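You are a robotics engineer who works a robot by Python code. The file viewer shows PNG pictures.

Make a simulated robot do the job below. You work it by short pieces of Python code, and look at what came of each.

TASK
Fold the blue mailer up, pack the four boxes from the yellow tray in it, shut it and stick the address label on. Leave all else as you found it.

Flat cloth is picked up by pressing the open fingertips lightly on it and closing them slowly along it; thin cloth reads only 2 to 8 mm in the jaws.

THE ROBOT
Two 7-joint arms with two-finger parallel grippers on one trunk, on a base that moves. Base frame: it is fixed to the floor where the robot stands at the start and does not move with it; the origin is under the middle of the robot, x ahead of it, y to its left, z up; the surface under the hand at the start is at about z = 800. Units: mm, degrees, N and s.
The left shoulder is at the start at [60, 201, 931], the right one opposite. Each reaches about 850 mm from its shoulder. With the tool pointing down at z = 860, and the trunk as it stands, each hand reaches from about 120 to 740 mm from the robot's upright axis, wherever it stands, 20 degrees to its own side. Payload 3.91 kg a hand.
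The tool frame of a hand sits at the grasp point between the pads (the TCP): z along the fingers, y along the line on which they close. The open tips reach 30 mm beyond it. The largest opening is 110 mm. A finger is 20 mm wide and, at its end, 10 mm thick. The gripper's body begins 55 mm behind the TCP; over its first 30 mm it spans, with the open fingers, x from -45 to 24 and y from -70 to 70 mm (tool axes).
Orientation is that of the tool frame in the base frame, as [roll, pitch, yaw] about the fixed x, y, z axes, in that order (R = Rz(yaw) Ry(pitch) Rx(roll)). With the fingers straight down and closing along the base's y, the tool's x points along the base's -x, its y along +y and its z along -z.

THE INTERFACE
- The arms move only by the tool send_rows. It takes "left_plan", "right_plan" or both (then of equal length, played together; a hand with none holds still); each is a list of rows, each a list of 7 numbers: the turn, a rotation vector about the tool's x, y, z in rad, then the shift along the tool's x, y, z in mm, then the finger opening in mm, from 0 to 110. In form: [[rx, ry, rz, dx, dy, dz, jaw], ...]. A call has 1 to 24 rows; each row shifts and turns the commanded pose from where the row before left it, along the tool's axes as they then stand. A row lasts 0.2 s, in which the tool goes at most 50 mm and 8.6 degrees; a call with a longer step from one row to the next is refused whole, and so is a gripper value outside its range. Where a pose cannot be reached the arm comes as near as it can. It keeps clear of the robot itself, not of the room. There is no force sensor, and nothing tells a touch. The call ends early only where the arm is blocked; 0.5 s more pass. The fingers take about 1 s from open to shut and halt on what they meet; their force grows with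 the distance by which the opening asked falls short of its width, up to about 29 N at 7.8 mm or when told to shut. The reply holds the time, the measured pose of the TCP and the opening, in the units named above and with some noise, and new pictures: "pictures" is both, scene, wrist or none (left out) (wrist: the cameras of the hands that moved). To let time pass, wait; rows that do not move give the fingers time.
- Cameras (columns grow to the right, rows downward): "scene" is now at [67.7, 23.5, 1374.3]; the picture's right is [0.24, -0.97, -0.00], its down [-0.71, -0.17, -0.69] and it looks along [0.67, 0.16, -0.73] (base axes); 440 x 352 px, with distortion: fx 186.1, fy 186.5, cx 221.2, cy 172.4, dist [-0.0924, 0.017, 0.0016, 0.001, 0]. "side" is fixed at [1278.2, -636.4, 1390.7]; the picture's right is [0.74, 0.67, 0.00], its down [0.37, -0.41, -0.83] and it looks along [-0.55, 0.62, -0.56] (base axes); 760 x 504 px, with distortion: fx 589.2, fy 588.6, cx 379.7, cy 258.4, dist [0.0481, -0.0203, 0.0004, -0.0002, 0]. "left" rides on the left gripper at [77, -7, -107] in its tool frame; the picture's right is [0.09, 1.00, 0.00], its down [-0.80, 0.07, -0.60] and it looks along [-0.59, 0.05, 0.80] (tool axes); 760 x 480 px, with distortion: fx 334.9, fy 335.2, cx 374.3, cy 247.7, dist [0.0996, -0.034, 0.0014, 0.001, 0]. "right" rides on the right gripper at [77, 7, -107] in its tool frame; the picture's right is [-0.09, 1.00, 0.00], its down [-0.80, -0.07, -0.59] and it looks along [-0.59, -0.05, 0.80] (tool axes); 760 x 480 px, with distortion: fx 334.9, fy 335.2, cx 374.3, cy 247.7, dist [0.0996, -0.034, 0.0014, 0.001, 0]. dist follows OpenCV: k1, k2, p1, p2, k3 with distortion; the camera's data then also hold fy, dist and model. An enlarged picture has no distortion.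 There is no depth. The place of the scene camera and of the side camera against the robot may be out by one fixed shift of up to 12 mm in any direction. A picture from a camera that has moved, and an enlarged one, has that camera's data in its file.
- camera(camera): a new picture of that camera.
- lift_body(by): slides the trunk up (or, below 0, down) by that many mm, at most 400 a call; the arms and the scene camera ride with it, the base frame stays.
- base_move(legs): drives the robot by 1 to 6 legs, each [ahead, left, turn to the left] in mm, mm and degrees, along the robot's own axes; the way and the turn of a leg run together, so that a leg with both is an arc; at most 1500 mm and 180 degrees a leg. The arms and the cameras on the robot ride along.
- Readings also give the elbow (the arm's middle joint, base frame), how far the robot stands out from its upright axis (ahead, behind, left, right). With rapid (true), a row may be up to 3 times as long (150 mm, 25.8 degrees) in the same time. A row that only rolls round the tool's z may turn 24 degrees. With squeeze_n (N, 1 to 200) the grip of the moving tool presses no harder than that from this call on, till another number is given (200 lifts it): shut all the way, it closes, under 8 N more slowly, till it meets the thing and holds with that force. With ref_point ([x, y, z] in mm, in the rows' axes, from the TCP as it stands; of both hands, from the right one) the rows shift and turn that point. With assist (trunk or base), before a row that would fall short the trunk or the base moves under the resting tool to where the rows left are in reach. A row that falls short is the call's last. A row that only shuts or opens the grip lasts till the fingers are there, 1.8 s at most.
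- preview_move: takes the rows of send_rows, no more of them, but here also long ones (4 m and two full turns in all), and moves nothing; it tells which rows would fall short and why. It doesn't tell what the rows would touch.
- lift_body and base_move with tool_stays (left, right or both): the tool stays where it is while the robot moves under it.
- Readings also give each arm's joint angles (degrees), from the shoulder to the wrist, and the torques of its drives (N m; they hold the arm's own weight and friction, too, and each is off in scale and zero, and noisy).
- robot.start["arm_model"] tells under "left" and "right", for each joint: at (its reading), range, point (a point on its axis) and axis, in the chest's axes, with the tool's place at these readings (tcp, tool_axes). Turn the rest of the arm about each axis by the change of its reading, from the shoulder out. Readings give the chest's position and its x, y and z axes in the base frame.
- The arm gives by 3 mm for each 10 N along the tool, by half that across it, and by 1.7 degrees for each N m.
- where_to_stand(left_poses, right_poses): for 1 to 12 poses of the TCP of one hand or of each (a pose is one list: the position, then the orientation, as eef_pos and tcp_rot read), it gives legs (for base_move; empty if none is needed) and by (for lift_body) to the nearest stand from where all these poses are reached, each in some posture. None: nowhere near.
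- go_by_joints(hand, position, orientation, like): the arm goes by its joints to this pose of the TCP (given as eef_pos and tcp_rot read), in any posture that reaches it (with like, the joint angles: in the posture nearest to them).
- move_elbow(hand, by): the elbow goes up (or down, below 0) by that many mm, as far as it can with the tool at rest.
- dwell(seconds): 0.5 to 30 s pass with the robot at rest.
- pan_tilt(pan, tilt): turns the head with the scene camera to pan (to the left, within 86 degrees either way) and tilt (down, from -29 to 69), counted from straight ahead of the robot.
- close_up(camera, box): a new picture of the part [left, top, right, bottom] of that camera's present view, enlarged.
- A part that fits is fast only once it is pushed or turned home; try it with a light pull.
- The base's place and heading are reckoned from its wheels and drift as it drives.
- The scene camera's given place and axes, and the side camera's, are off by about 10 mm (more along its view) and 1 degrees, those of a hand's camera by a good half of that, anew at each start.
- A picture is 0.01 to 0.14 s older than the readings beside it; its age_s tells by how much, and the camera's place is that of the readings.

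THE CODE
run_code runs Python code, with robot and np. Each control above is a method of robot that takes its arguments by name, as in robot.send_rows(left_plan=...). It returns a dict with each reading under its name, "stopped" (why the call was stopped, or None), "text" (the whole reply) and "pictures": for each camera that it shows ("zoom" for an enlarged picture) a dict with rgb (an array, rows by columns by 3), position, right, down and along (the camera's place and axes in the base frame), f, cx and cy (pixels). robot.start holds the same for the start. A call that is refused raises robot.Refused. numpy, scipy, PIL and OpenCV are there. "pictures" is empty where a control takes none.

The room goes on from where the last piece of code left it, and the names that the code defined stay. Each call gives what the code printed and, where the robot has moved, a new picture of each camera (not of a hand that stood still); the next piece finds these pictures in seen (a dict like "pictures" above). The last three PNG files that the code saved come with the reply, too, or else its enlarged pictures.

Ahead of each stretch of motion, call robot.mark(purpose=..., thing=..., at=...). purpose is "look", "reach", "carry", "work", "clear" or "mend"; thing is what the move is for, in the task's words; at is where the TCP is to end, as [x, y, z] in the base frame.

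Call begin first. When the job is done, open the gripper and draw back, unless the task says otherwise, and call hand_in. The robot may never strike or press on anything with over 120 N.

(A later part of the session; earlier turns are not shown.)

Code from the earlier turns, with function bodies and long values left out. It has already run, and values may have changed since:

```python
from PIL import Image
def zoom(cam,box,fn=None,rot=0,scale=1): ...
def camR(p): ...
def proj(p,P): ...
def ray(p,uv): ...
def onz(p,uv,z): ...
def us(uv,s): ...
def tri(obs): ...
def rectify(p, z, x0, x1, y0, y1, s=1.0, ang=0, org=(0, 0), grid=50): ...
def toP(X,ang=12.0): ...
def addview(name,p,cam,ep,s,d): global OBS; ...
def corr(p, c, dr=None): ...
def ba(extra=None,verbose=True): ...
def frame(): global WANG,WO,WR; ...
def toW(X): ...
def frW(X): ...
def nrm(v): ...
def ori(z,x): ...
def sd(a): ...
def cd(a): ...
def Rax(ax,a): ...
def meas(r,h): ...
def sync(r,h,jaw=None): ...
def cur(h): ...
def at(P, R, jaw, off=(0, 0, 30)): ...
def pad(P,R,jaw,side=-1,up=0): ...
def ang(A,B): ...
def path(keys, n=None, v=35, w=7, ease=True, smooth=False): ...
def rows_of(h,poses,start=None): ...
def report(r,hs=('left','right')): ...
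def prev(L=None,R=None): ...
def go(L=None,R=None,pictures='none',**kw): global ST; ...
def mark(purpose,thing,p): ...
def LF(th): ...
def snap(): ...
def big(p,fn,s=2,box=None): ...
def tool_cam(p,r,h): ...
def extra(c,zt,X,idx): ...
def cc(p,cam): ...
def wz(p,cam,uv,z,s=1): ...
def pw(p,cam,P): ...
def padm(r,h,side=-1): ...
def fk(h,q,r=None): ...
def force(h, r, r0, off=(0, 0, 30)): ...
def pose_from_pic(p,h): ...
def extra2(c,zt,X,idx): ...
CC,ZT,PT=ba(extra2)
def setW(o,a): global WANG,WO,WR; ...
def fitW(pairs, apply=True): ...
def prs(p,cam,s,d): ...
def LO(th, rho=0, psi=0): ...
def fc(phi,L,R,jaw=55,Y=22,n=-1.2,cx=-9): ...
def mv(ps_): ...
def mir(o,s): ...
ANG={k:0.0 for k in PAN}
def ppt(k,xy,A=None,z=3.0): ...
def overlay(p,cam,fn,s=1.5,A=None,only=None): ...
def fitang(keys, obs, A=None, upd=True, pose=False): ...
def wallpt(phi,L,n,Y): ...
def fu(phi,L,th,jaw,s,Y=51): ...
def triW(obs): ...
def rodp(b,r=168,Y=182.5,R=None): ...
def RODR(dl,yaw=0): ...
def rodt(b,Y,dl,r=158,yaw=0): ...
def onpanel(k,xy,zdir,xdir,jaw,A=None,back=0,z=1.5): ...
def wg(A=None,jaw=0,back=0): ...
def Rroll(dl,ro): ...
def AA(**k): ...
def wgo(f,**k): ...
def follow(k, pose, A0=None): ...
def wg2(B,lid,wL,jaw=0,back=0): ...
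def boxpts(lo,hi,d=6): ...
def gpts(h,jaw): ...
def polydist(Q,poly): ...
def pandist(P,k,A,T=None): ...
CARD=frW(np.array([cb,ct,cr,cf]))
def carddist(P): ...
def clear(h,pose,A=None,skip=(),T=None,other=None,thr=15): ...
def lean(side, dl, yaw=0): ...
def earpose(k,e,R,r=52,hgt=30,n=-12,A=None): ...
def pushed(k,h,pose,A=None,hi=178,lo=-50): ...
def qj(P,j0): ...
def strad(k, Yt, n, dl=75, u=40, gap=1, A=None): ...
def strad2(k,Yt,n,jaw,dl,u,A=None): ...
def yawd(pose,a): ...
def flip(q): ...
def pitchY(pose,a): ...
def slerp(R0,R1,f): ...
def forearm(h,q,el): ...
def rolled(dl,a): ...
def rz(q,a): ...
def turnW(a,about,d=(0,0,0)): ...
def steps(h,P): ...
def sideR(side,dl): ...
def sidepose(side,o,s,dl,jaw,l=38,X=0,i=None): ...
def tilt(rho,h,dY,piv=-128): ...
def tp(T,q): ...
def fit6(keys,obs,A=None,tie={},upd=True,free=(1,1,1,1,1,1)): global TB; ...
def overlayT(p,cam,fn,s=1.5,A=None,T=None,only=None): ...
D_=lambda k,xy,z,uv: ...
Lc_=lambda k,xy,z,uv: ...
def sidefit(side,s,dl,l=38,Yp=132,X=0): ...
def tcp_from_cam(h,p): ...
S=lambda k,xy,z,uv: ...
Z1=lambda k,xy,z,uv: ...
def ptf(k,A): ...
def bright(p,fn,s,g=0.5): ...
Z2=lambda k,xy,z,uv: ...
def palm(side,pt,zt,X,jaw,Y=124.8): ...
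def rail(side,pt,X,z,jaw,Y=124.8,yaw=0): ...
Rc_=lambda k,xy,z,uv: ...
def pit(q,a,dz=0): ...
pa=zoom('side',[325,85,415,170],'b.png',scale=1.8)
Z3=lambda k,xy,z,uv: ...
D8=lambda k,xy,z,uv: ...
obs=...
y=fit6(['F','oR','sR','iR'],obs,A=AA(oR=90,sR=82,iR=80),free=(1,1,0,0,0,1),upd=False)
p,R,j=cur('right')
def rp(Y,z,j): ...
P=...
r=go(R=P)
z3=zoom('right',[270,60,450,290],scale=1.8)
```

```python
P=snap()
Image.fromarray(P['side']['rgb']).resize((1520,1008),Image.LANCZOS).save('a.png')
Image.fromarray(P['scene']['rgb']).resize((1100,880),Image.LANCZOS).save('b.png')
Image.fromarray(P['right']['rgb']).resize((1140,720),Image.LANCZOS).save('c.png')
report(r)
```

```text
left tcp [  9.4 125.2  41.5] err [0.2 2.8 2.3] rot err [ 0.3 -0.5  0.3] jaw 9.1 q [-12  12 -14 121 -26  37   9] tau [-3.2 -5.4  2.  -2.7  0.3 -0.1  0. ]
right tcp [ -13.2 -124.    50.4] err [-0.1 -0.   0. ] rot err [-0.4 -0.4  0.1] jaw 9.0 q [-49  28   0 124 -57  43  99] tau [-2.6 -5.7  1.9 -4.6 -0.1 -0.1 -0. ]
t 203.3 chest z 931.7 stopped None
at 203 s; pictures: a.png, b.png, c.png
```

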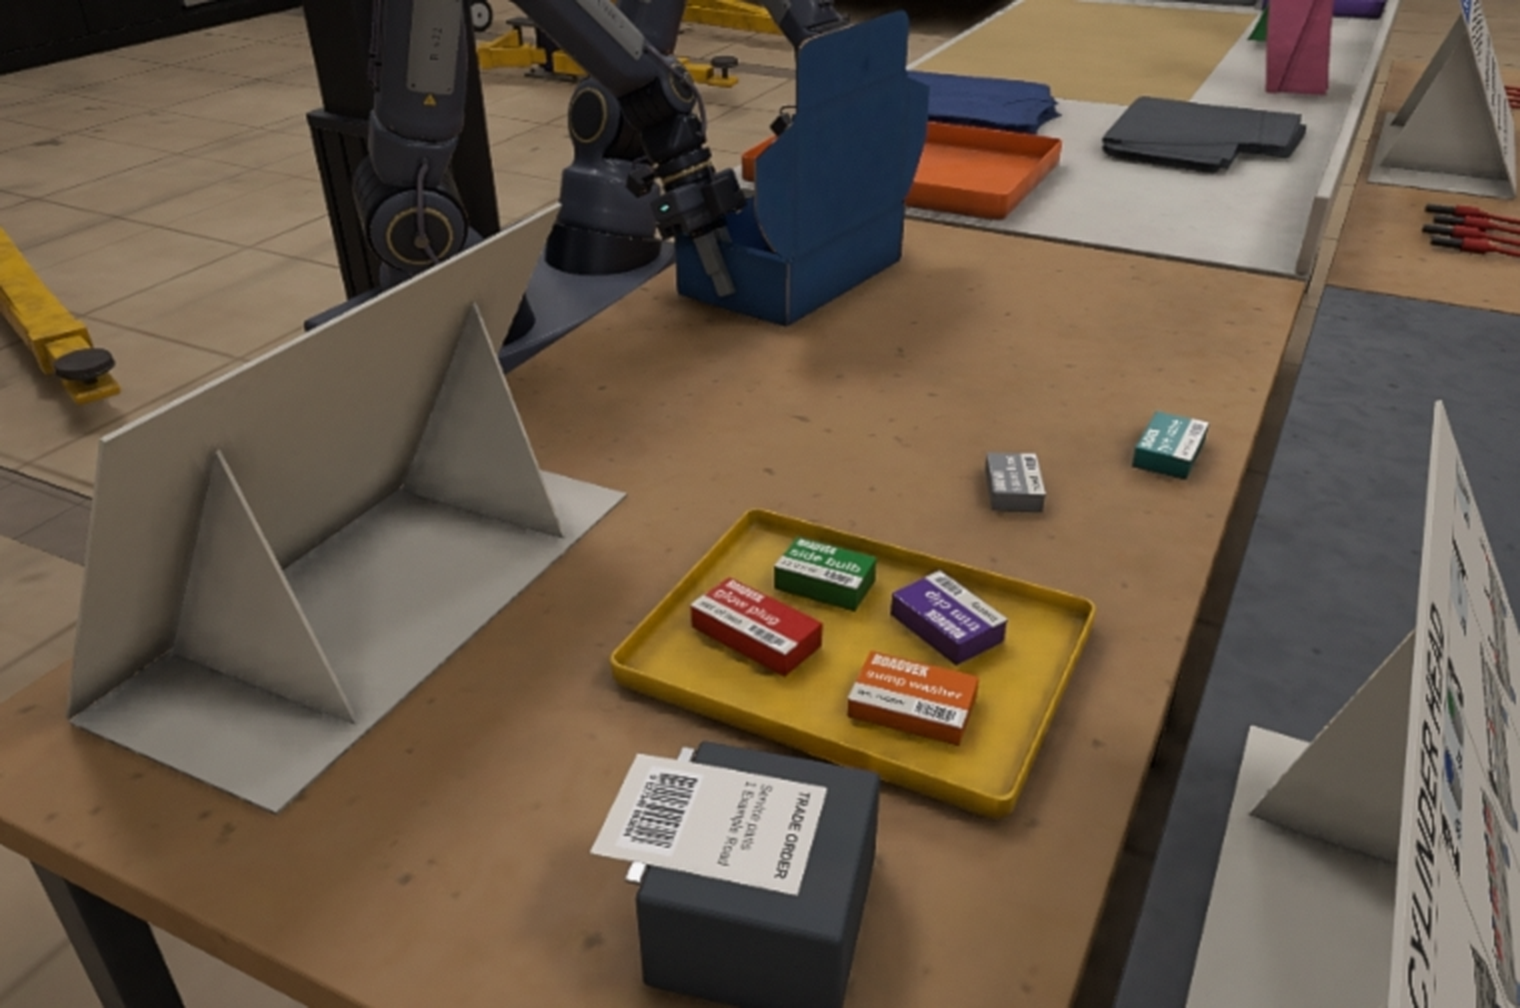

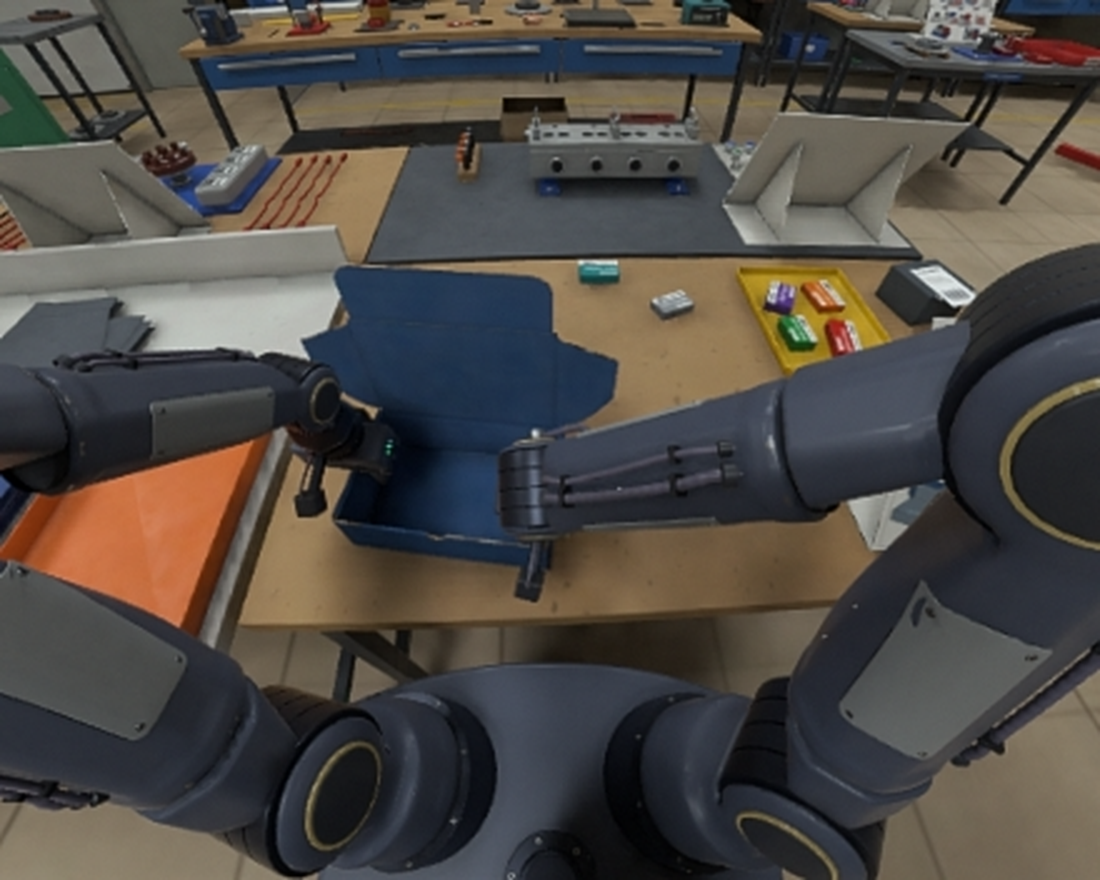

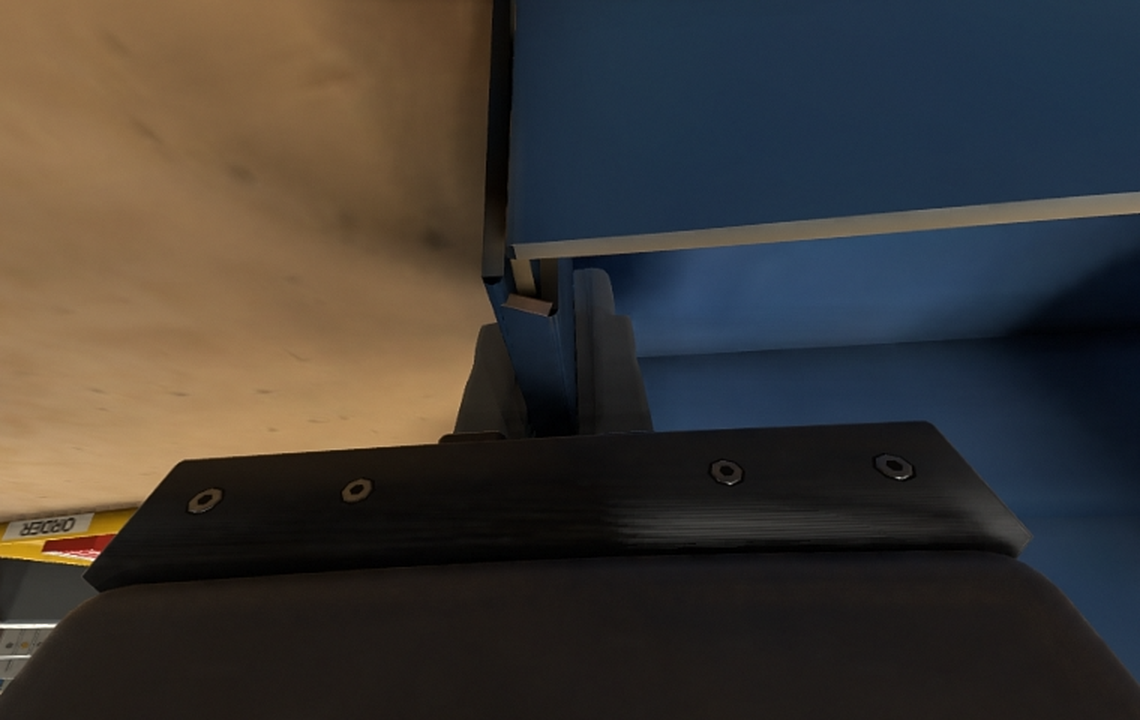

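```python
p,R,j=cur('right'); print(p,j, p+R@np.array([24,0,-55]))
r0=r
Y=p[1]
PR=[rp(Y,50.4,6.2),rp(Y,47,6.2),rp(Y,43,6.2),rp(Y,39,6.2),rp(Y,35.5,6.2),rp(Y,33,6.2),rp(Y,31.5,6.2)]
mark('work','blue mailer: press the right inner wall home',PR[-1][0])
r=go(R=PR,pictures='wrist')
print(force('right',r,r0))
pr=r['pictures']['right']
bright(pr,'a.png',1.5,0.6)
zoom('right',(260,120,460,300),'b.png')
```

```text
[ -13.2 -124.    50.4] 0.0 [ -58.8 -124.    89.3]
left tcp [  9.4 125.2  41.5] err [0.2 2.8 2.3] rot err [ 0.3 -0.5  0.3] jaw 9.1 q [-12  12 -14 121 -26  37   9] tau [-3.5 -4.8  2.3 -2.5  0.5  0.3  0.1]
right tcp [ -14.6 -123.4   38. ] err [-1.4  0.6  6.5] rot err [-0.4  0.8 -0.1] jaw 9.4 q [-49  29   0 124 -57  42 100] tau [-0.7  0.7  1.7 -0.3  0.7 -1.5 -0. ]
t 205.2 chest z 931.8 stopped None
[  2.7   4.1 -21.9]
at 205 s; pictures: scene, right, side, a.png, b.png
```

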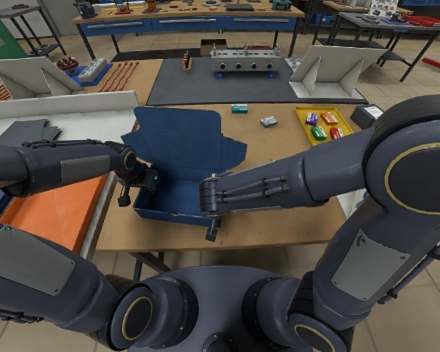

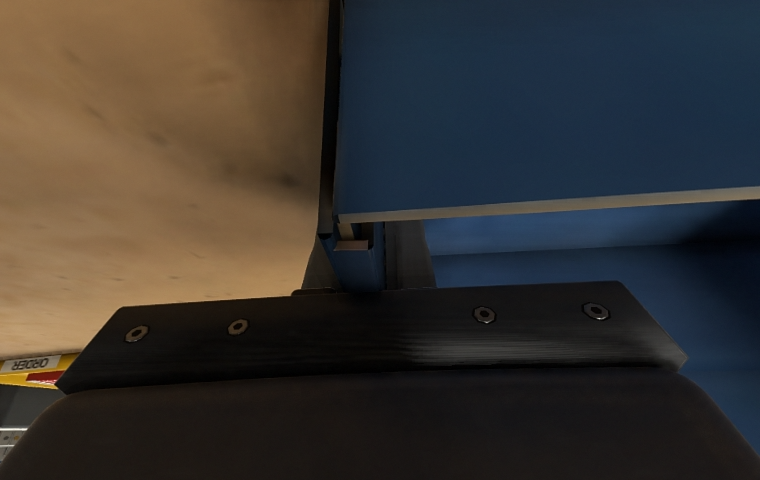

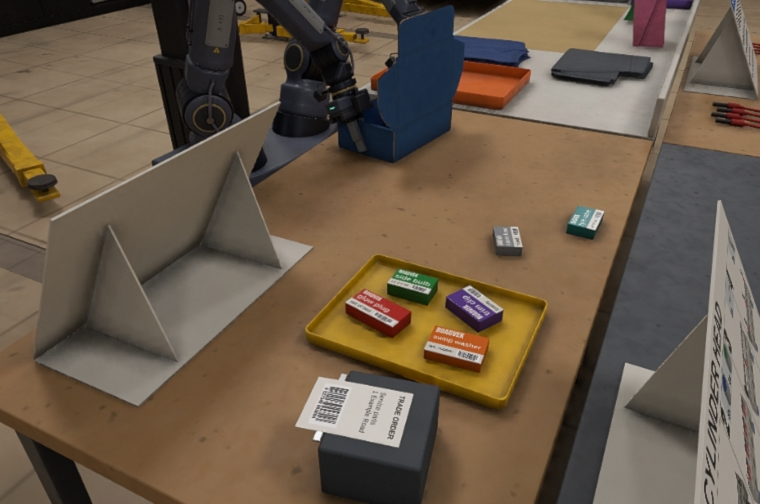

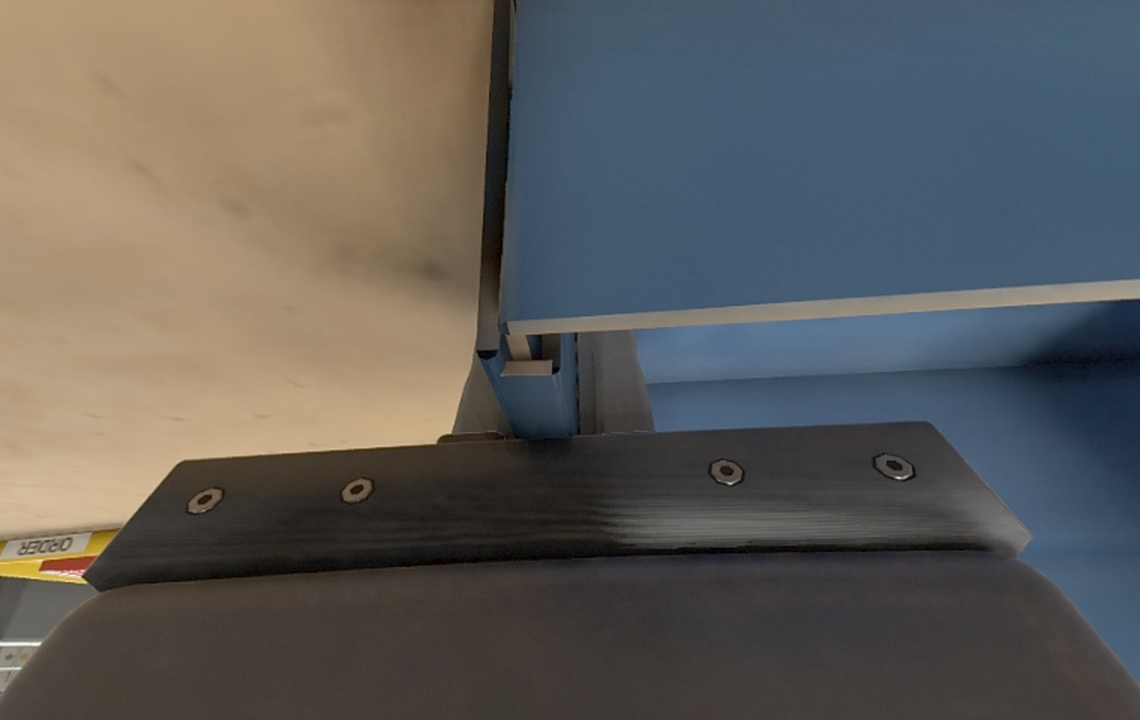

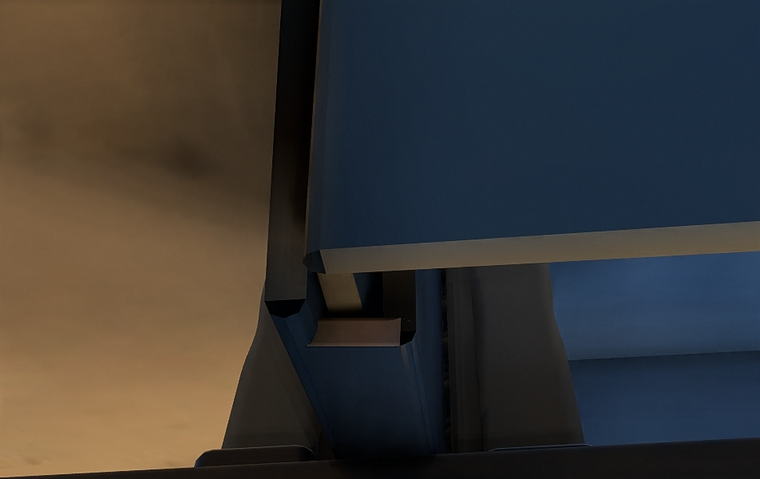

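```python
pl=robot.camera(camera='left')['pictures']['left']
bright(pl,'a.png',1.5,0.5)
ANG.update(oR=90,sR=88,iR=92,eFR=90,eBR=90)
print(pw(pl,'left',np.array([[-43,-120,3],[43,-120,3]])))
pb=zoom('scene',(120,150,250,254)); bright(pb,'b.png',2.5,0.5)
```

```text
[[ -96.6   89.1]
 [-115.5  198.5]]
at 205 s; pictures: a.png, b.png
```

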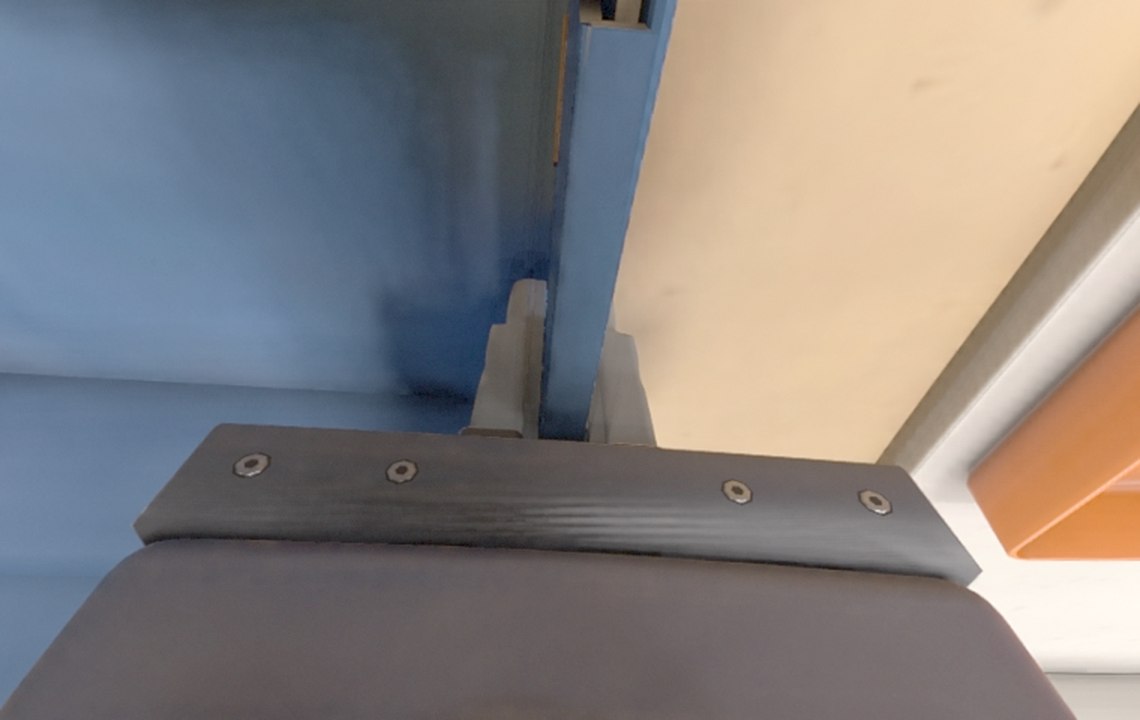

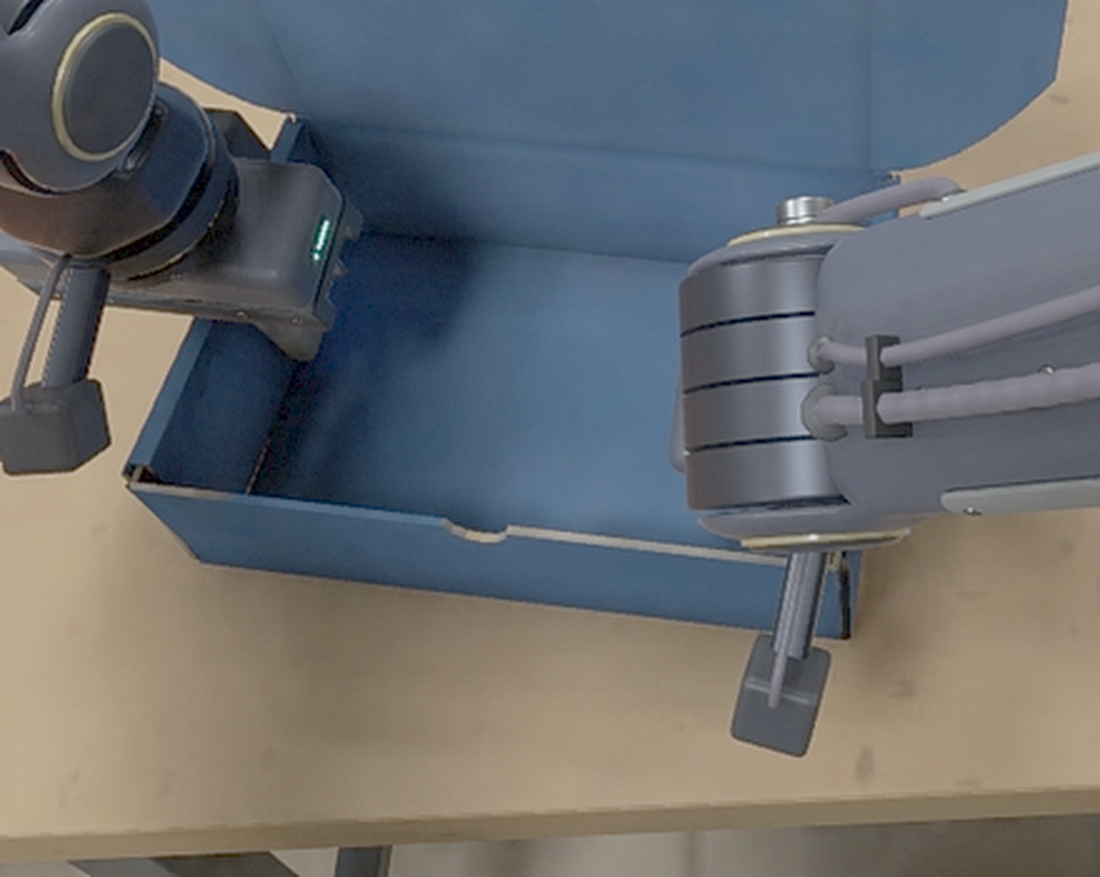

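```python
PR=[rp(Y,36,6.2),rp(Y,41,22),rp(Y,46,22),rp(Y,46,22)]
mark('work','blue mailer: check the right inner wall holds',PR[-1][0])
r=go(R=PR,pictures='wrist')
pr=robot.camera(camera='right')['pictures']['right']
bright(pr,'a.png',1.5,0.6)
zoom('right',(260,120,460,300),'b.png')
```

```text
left tcp [ 10.1 125.8  42.1] err [1.  3.4 2.9] rot err [ 0.1 -0.4  0.4] jaw 9.1 q [-12  12 -14 121 -26  37   9] tau [-2.5 -5.   1.7 -3.4  0.2  0.3 -0.1]
right tcp [ -13.3 -125.4   44.8] err [-0.1 -1.4 -1.2] rot err [-0.4 -0.1  0.4] jaw 22.3 q [-49  28   0 125 -57  42 100] tau [-1.6 -7.4  0.9 -4.5 -0.4  0.1  0.2]
t 207.0 chest z 931.6 stopped None
at 207 s; pictures: scene, right, side, a.png, b.png
```

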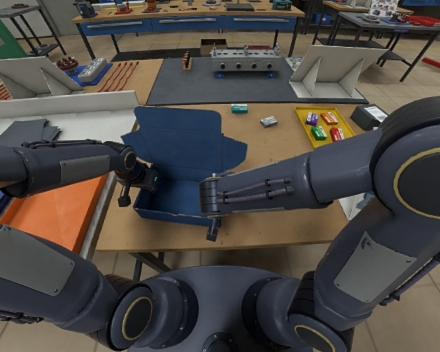

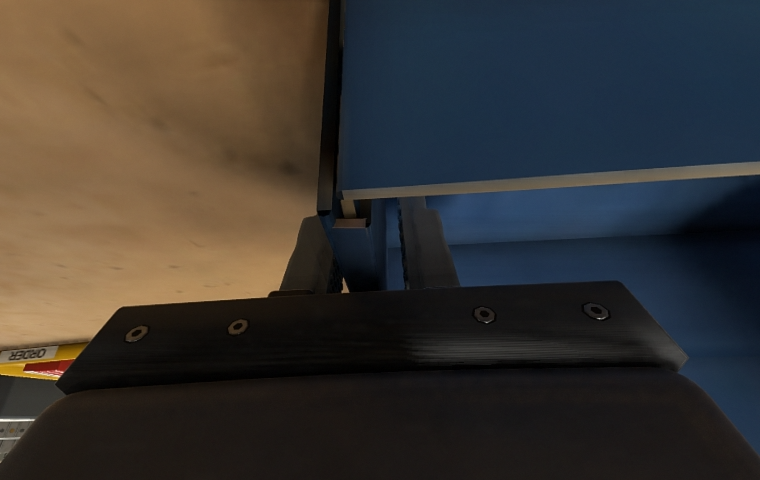

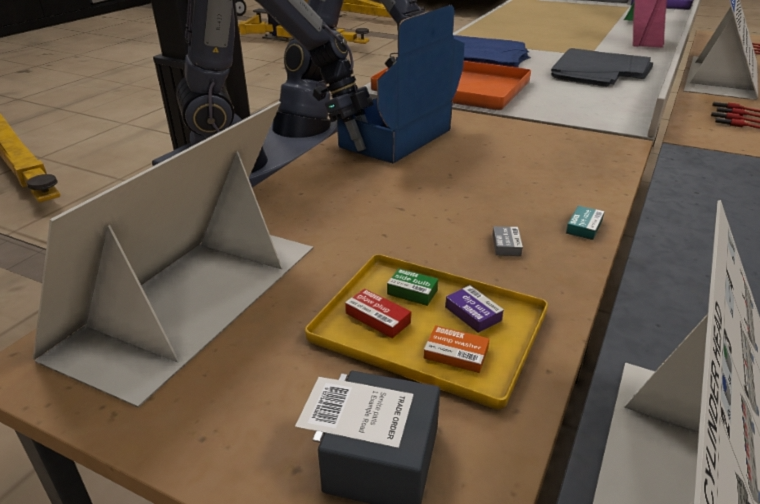

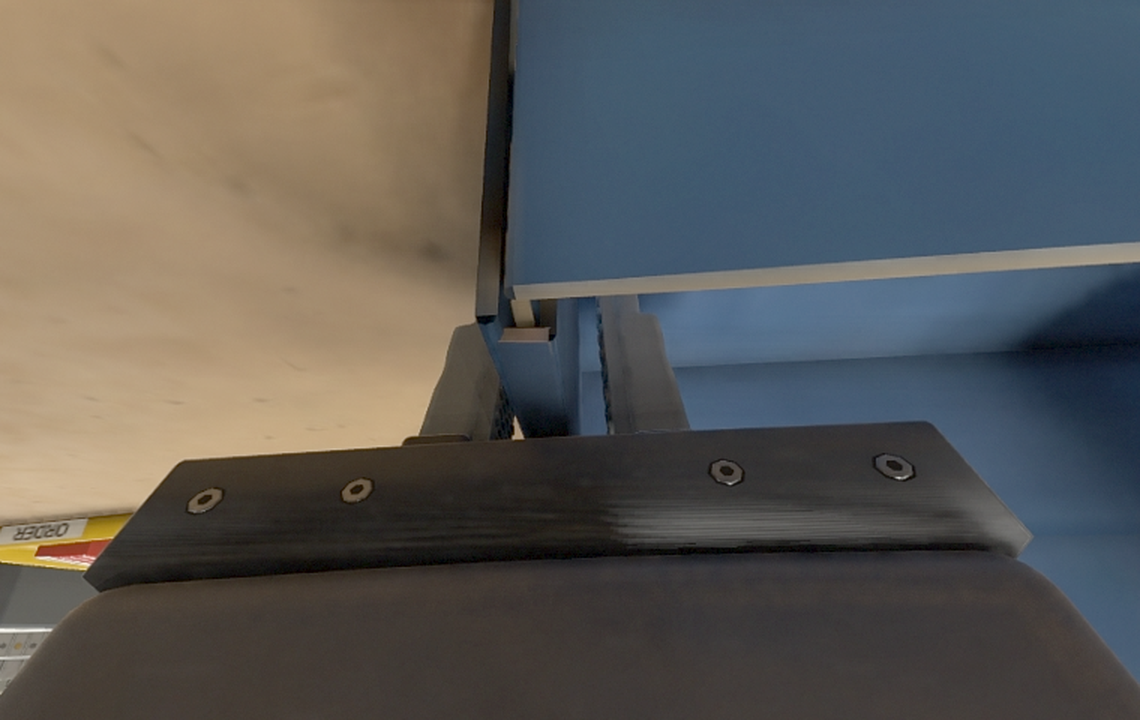

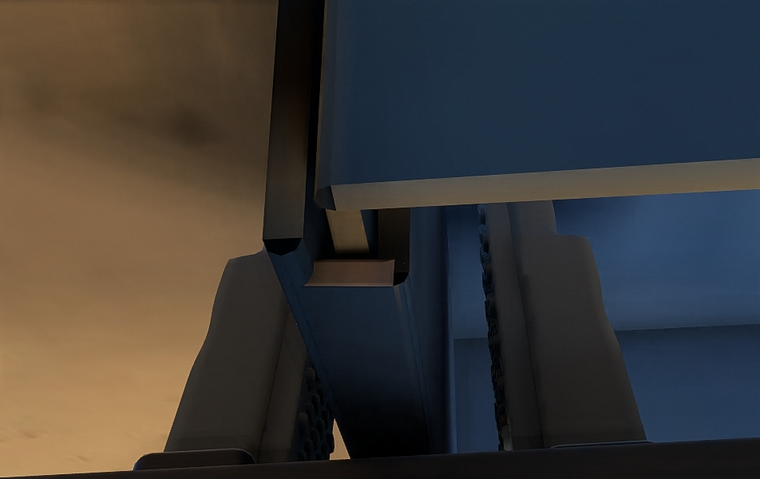

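```python
print(r['text'])
print(CARD.shape, CARD.min(0),CARD.max(0)); print(CC)
pa=zoom('side',(290,240,560,420)); big(pa,'a.png',2)
pb=zoom('scene',(280,90,400,186)); big(pb,'b.png',2.5)
pc=zoom('side',(270,350,480,490)); big(pc,'c.png',2)
```

```text
time: 207.0
left_eef_pos: [353.0, 569.3, 842.0]
left_tcp_rot: [179.9, 12.3, -174.9]
left_gripper_width: 9.1
left_joint angles: [-11.6, 11.8, -13.6, 121.4, -26.0, 36.8, 9.0]
left_joint torques: [-2.53, -5.03, 1.73, -3.36, 0.2, 0.3, -0.1]
left_elbow: [70.6, 570.5, 1244.7]
right_eef_pos: [352.4, 317.0, 844.7]
right_tcp_rot: [-179.6, 26.1, -174.2]
right_gripper_width: 22.3
right_joint angles: [-49.4, 28.2, -0.1, 124.8, -57.4, 42.1, 99.8]
right_joint torques: [-1.6, -7.37, 0.89, -4.47, -0.39, 0.05, 0.21]
right_elbow: [212.0, 97.0, 1254.3]
right joints allow a turn about the tool's z of: [120.0, -280.0]
trunk travel left (down, up): [-376.0, 214.0]
robot x, y, heading: [11.6, 252.6, 12.0]
stands out: [433.0, 287.0, 366.0, 298.0]
chest position: [11.0, 248.9, 931.6]
chest axes: [[0.978, 0.2084, -0.001], [-0.2084, 0.978, -0.0006], [0.0008, 0.0008, 1.0]]
head pan, tilt: [0.0, 52.1]
(4, 3) [ 397.  -499.9  799.9] [ 570.8  -44.7 1064.5]
{'left': array([  1.6,   1.8, -10.8,   0. ,  -0.1,   0. ]), 'right': array([ 2.8,  3.7, -0.7, -0.2,  0.1, -0.7]), 'scene': array([ 2.3, -1. ,  7.2, -0.6,  0.1, -0.1]), 'side': array([-12.6,   9.7,  14.3,   0.2,   0.1,   0.3])}
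at 207 s; pictures: a.png, b.png, c.png
```

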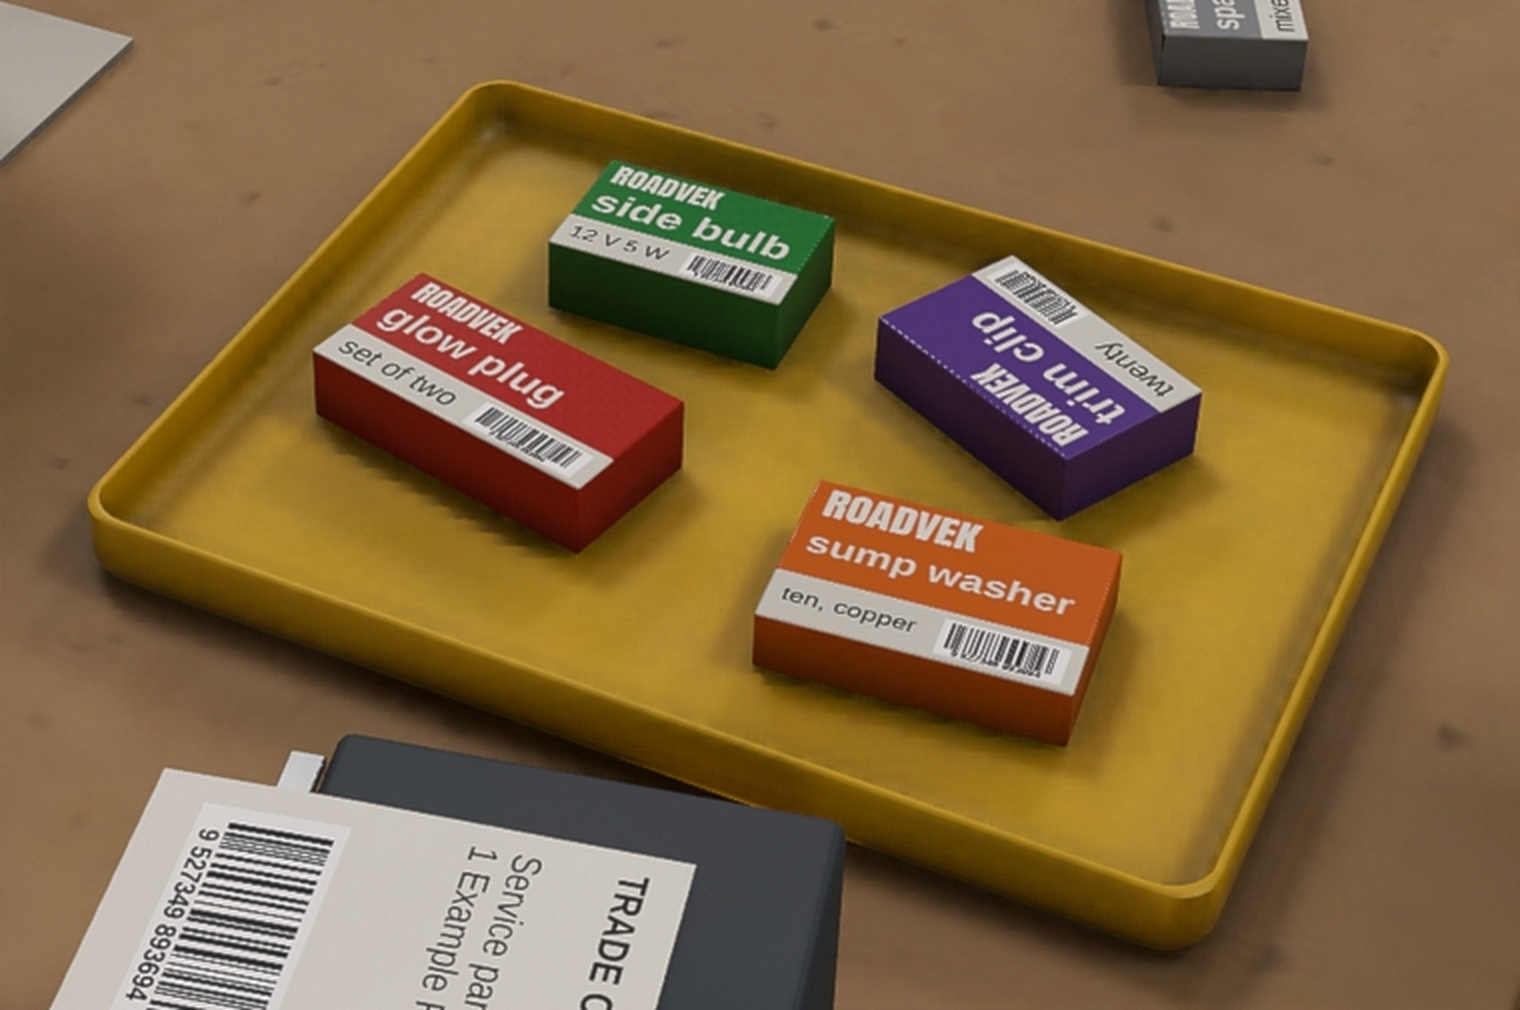

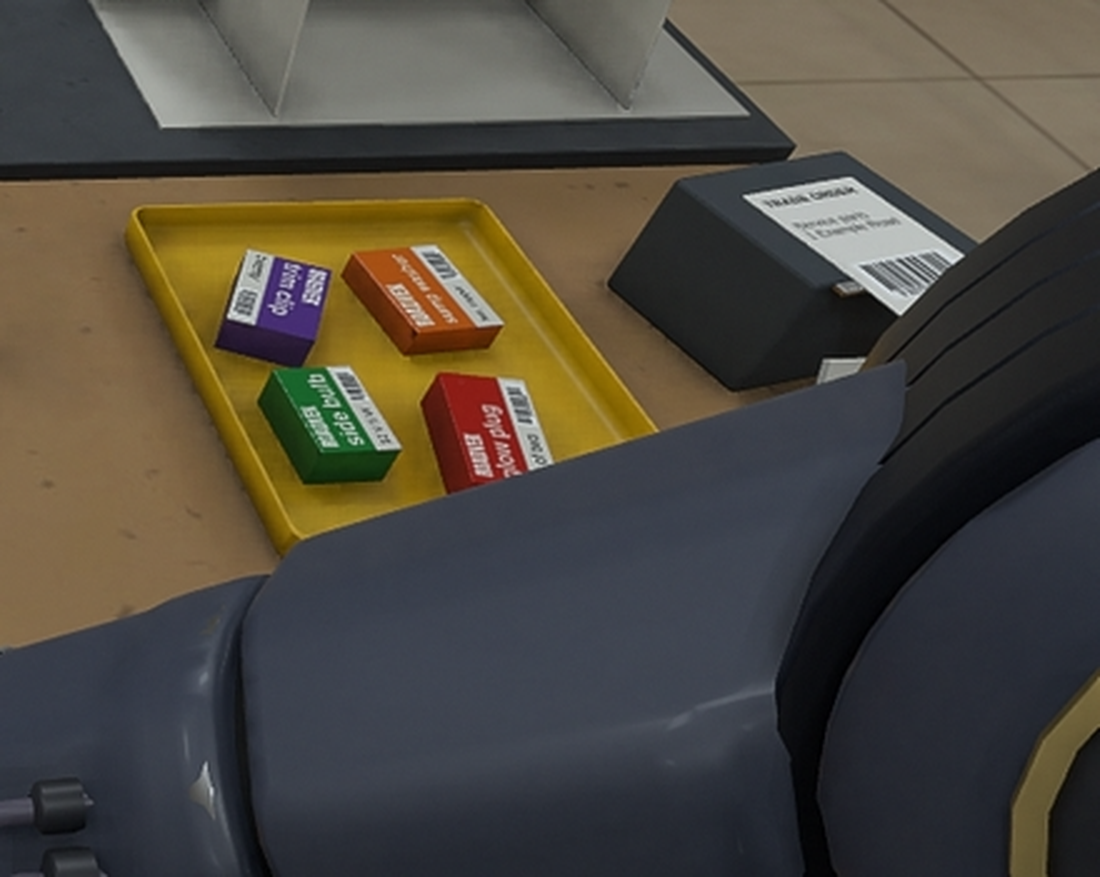

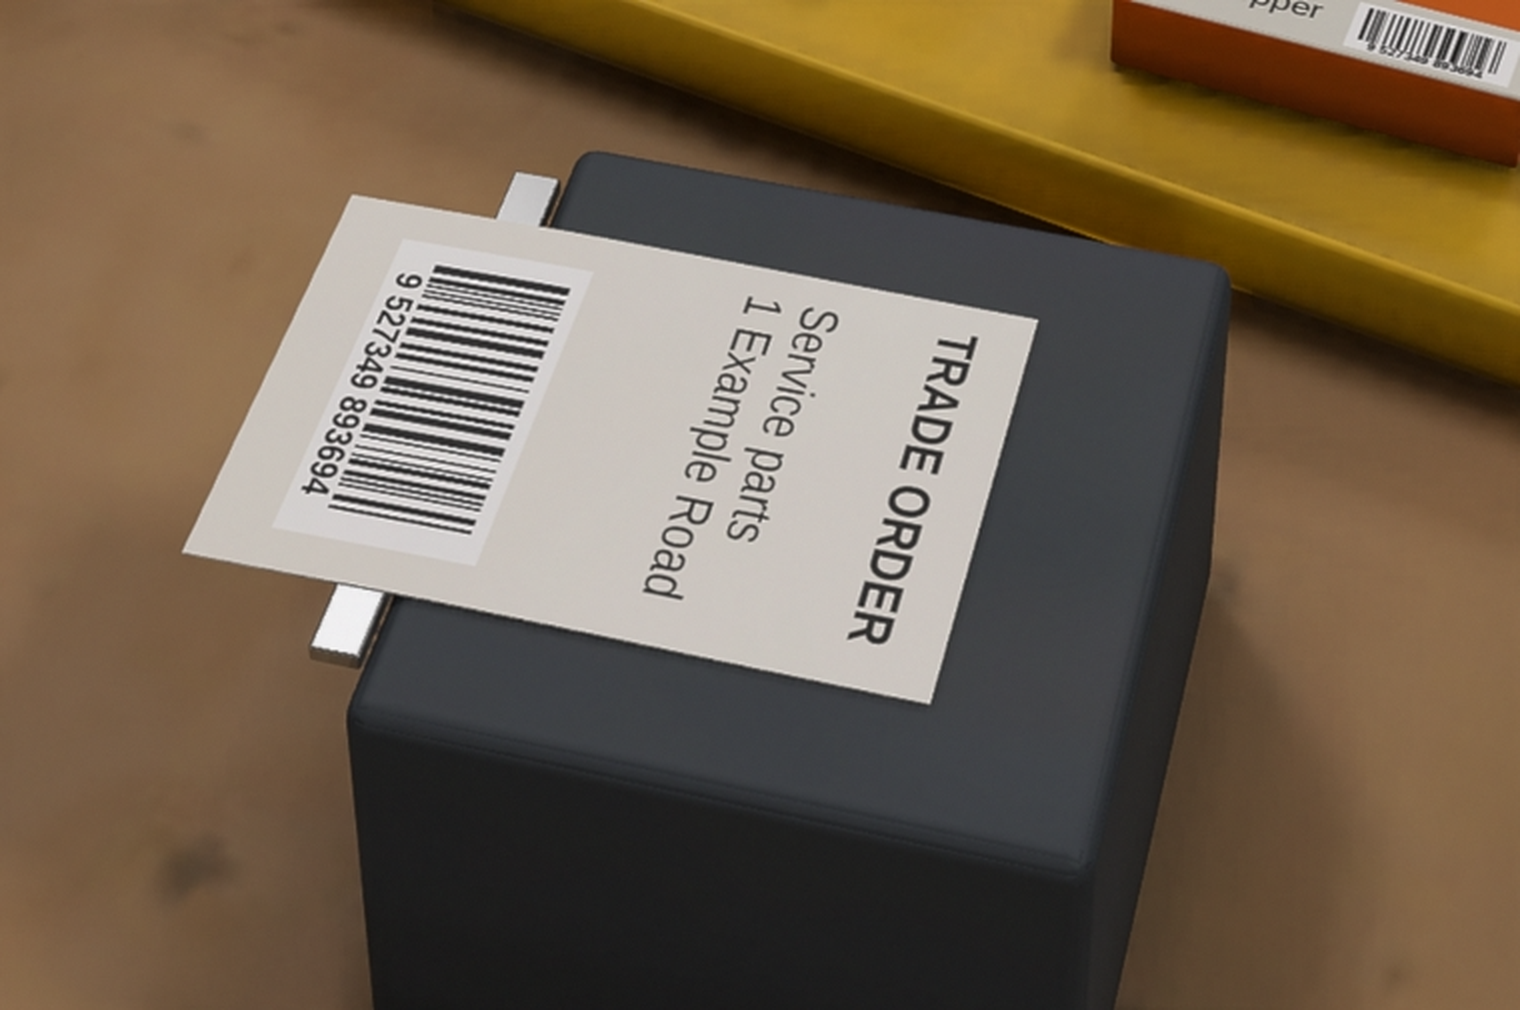

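```python
R12=Rax((0,0,1),12)
def toT(X): X=np.array(X,float); return (X-[0,0,799.9])@R12
def frT(X): return np.array(X,float)@R12.T+[0,0,799.9]
def triB(obs):
    X,e=tri([(cc(p,c),us(uv,s)) for p,c,s,uv in obs]); return X,np.round(e,1)
SD={'green':[(611,160),(835,216),(781,305),(549,241)],'red':[(421,273),(684,402),(580,489),(313,350)],'purple':[(1012,255),(1202,393),(1063,459),(877,319)],'orange':[(821,480),(1122,553),(1075,696),(754,615)]}
SB={'green':(775,369),'red':(579,553),'purple':(1059,520),'orange':(1067,745)}
SC={'green':[(319,456),(274,368),(350,366),(401,449)],'purple':[(225,318),(247,249),(333,268),(314,339)],'orange':[(416,327),(355,252),(436,245),(503,323)],'red':[None,(438,373),(522,379),None]}
for k in SD:
    for a,b in zip(SD[k],SC[k]):
        if b: X,e=triB([(pa,'side',2,a),(pb,'scene',2.5,b)]); print(k,toT(X),e)
for a,b in zip([(352,195),(1038,320),(931,703)],[(900,314),(744,194),(854,177)]):
    X,e=triB([(pc,'side',2,a),(pb,'scene',2.5,b)]); print('label',toT(X),e)
print(toT(CARD)); print(toT(WO),toT([11.6,252.6,800]))
tray_pics=(pa,pb,pc)
```

```text
green [ 734.7 -183.3   26.2] [0.3 0.3]
green [ 804.8 -179.8   28.5] [0.2 0.2]
green [ 808.7 -224.    27.3] [0.6 0.6]
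green [ 739.1 -228.3   27.1] [0.1 0.1]
red [ 804.2 -272.7   25.9] [0.3 0.3]
red [ 797.9 -317.4   26.5] [0.2 0.2]
purple [ 854.2 -167.7   25. ] [0.1 0.1]
purple [ 921.8 -200.4   25. ] [0.3 0.3]
purple [ 900.5 -245.5   26.4] [0.4 0.4]
purple [ 833.9 -213.3   25.4] [0.6 0.6]
orange [ 848.4 -278.8   22.6] [1. 1.]
orange [ 924.8 -268.3   21.8] [0.6 0.6]
orange [ 933.2 -321.3   21.3] [0.6 0.6]
orange [ 854.9 -332.4   21.2] [0.4 0.4]
label [ 792.1 -489.6   75.1] [0. 0.]
label [ 901.8 -460.3   76.2] [0.1 0.1]
label [ 921.  -533.5   75.8] [0.9 0.9]
[[ 366.3 -186.1    0. ]
 [ 511.4 -169.4  264.6]
 [ 380.7 -592.     0. ]
 [ 549.  -162.4    0. ]]
[438.7 359.8   0. ] [ 63.9 244.7   0.1]
at 207 s; pictures: none, as the robot has not moved
```

```python
pa=zoom('side',(120,0,420,200)); bright(pa,'a.png',2,0.6)
pb=zoom('scene',(80,200,360,352)); bright(pb,'b.png',2.5,0.55)
Image.fromarray(robot.start['pictures']['side']['rgb']).resize((1520,1008),Image.LANCZOS).save('c.png')
print(robot.start['text'][:1500])
print(robot.start['arm_model']['right'])
```

```text
time: 0.0
left_eef_pos: [408.2, 180.3, 1070.2]
left_tcp_rot: [179.9, -0.1, -179.9]
left_gripper_width: 109.9
left_joint angles: [-19.2, 10.4, 3.1, 82.7, -19.1, 94.5, 22.0]
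left_joint torques: [-3.09, -7.39, 2.0, -5.75, 0.02, 0.08, 0.03]
left_elbow: [120.0, 300.2, 1250.1]
right_eef_pos: [401.8, -193.6, 1088.8]
right_tcp_rot: [-179.9, 0.1, -179.9]
right_gripper_width: 109.9
right_joint angles: [-11.5, 9.2, 11.7, 80.1, -20.5, 98.5, 21.6]
right_joint torques: [-2.37, -6.38, 2.22, -6.43, 0.01, 0.06, 0.16]
right_elbow: [111.2, -306.6, 1247.0]
trunk travel left (down, up): [-375.0, 215.0]
robot x, y, heading: [-2.2, 1.4, -0.2]
stands out: [456.0, 287.0, 370.0, 380.0]
chest position: [0.4, 0.1, 931.5]
chest axes: [[1.0, 0.0, -0.0014], [0.0, 1.0, 0.0], [0.0014, 0.0, 1.0]]
head pan, tilt: [13.8, 46.6]
{'at': [-11.53, 9.23, 11.71, 80.12, -20.48, 98.48, 21.56], 'range': [[-129.0, 129.0], [-84.0, 118.0], [-147.0, 147.0], [2.0, 152.0], [-164.0, 164.0], [-115.0, 115.0], [-172.0, 172.0]], 'point': [[58.9, -146.2, -150.9], [58.7, -201.4, 0.3], [74.5, -232.6, 95.5], [111.4, -305.6, 317.5], [203.2, -269.4, 332.4], [398.3, -192.3, 364.1], [398.5, -192.3, 294.1]], 'axis': [[0.0013, 0.3429, -0.9394], [-0.2003, 0.9204, 0.3357], [0.1559, -0.3083, 0.9384], [-0.3925, 0.8525, 0.3453], [0.9198, 0.363, 0.1493], [-0.367, 0.9302, -0.0007], [0.002, 0.0001, -1.0]], 'slides': [False, False, False, False, False, False, False], 'tcp': [398.8, -192.3, 159.1], 'tool_axes': [[-1.0, 0.0005, -0.002], [0.0005, 1.0, 0.0001], [0.002, 0.0001, -1.0]]}
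at 207 s; pictures: a.png, b.png, c.png
```

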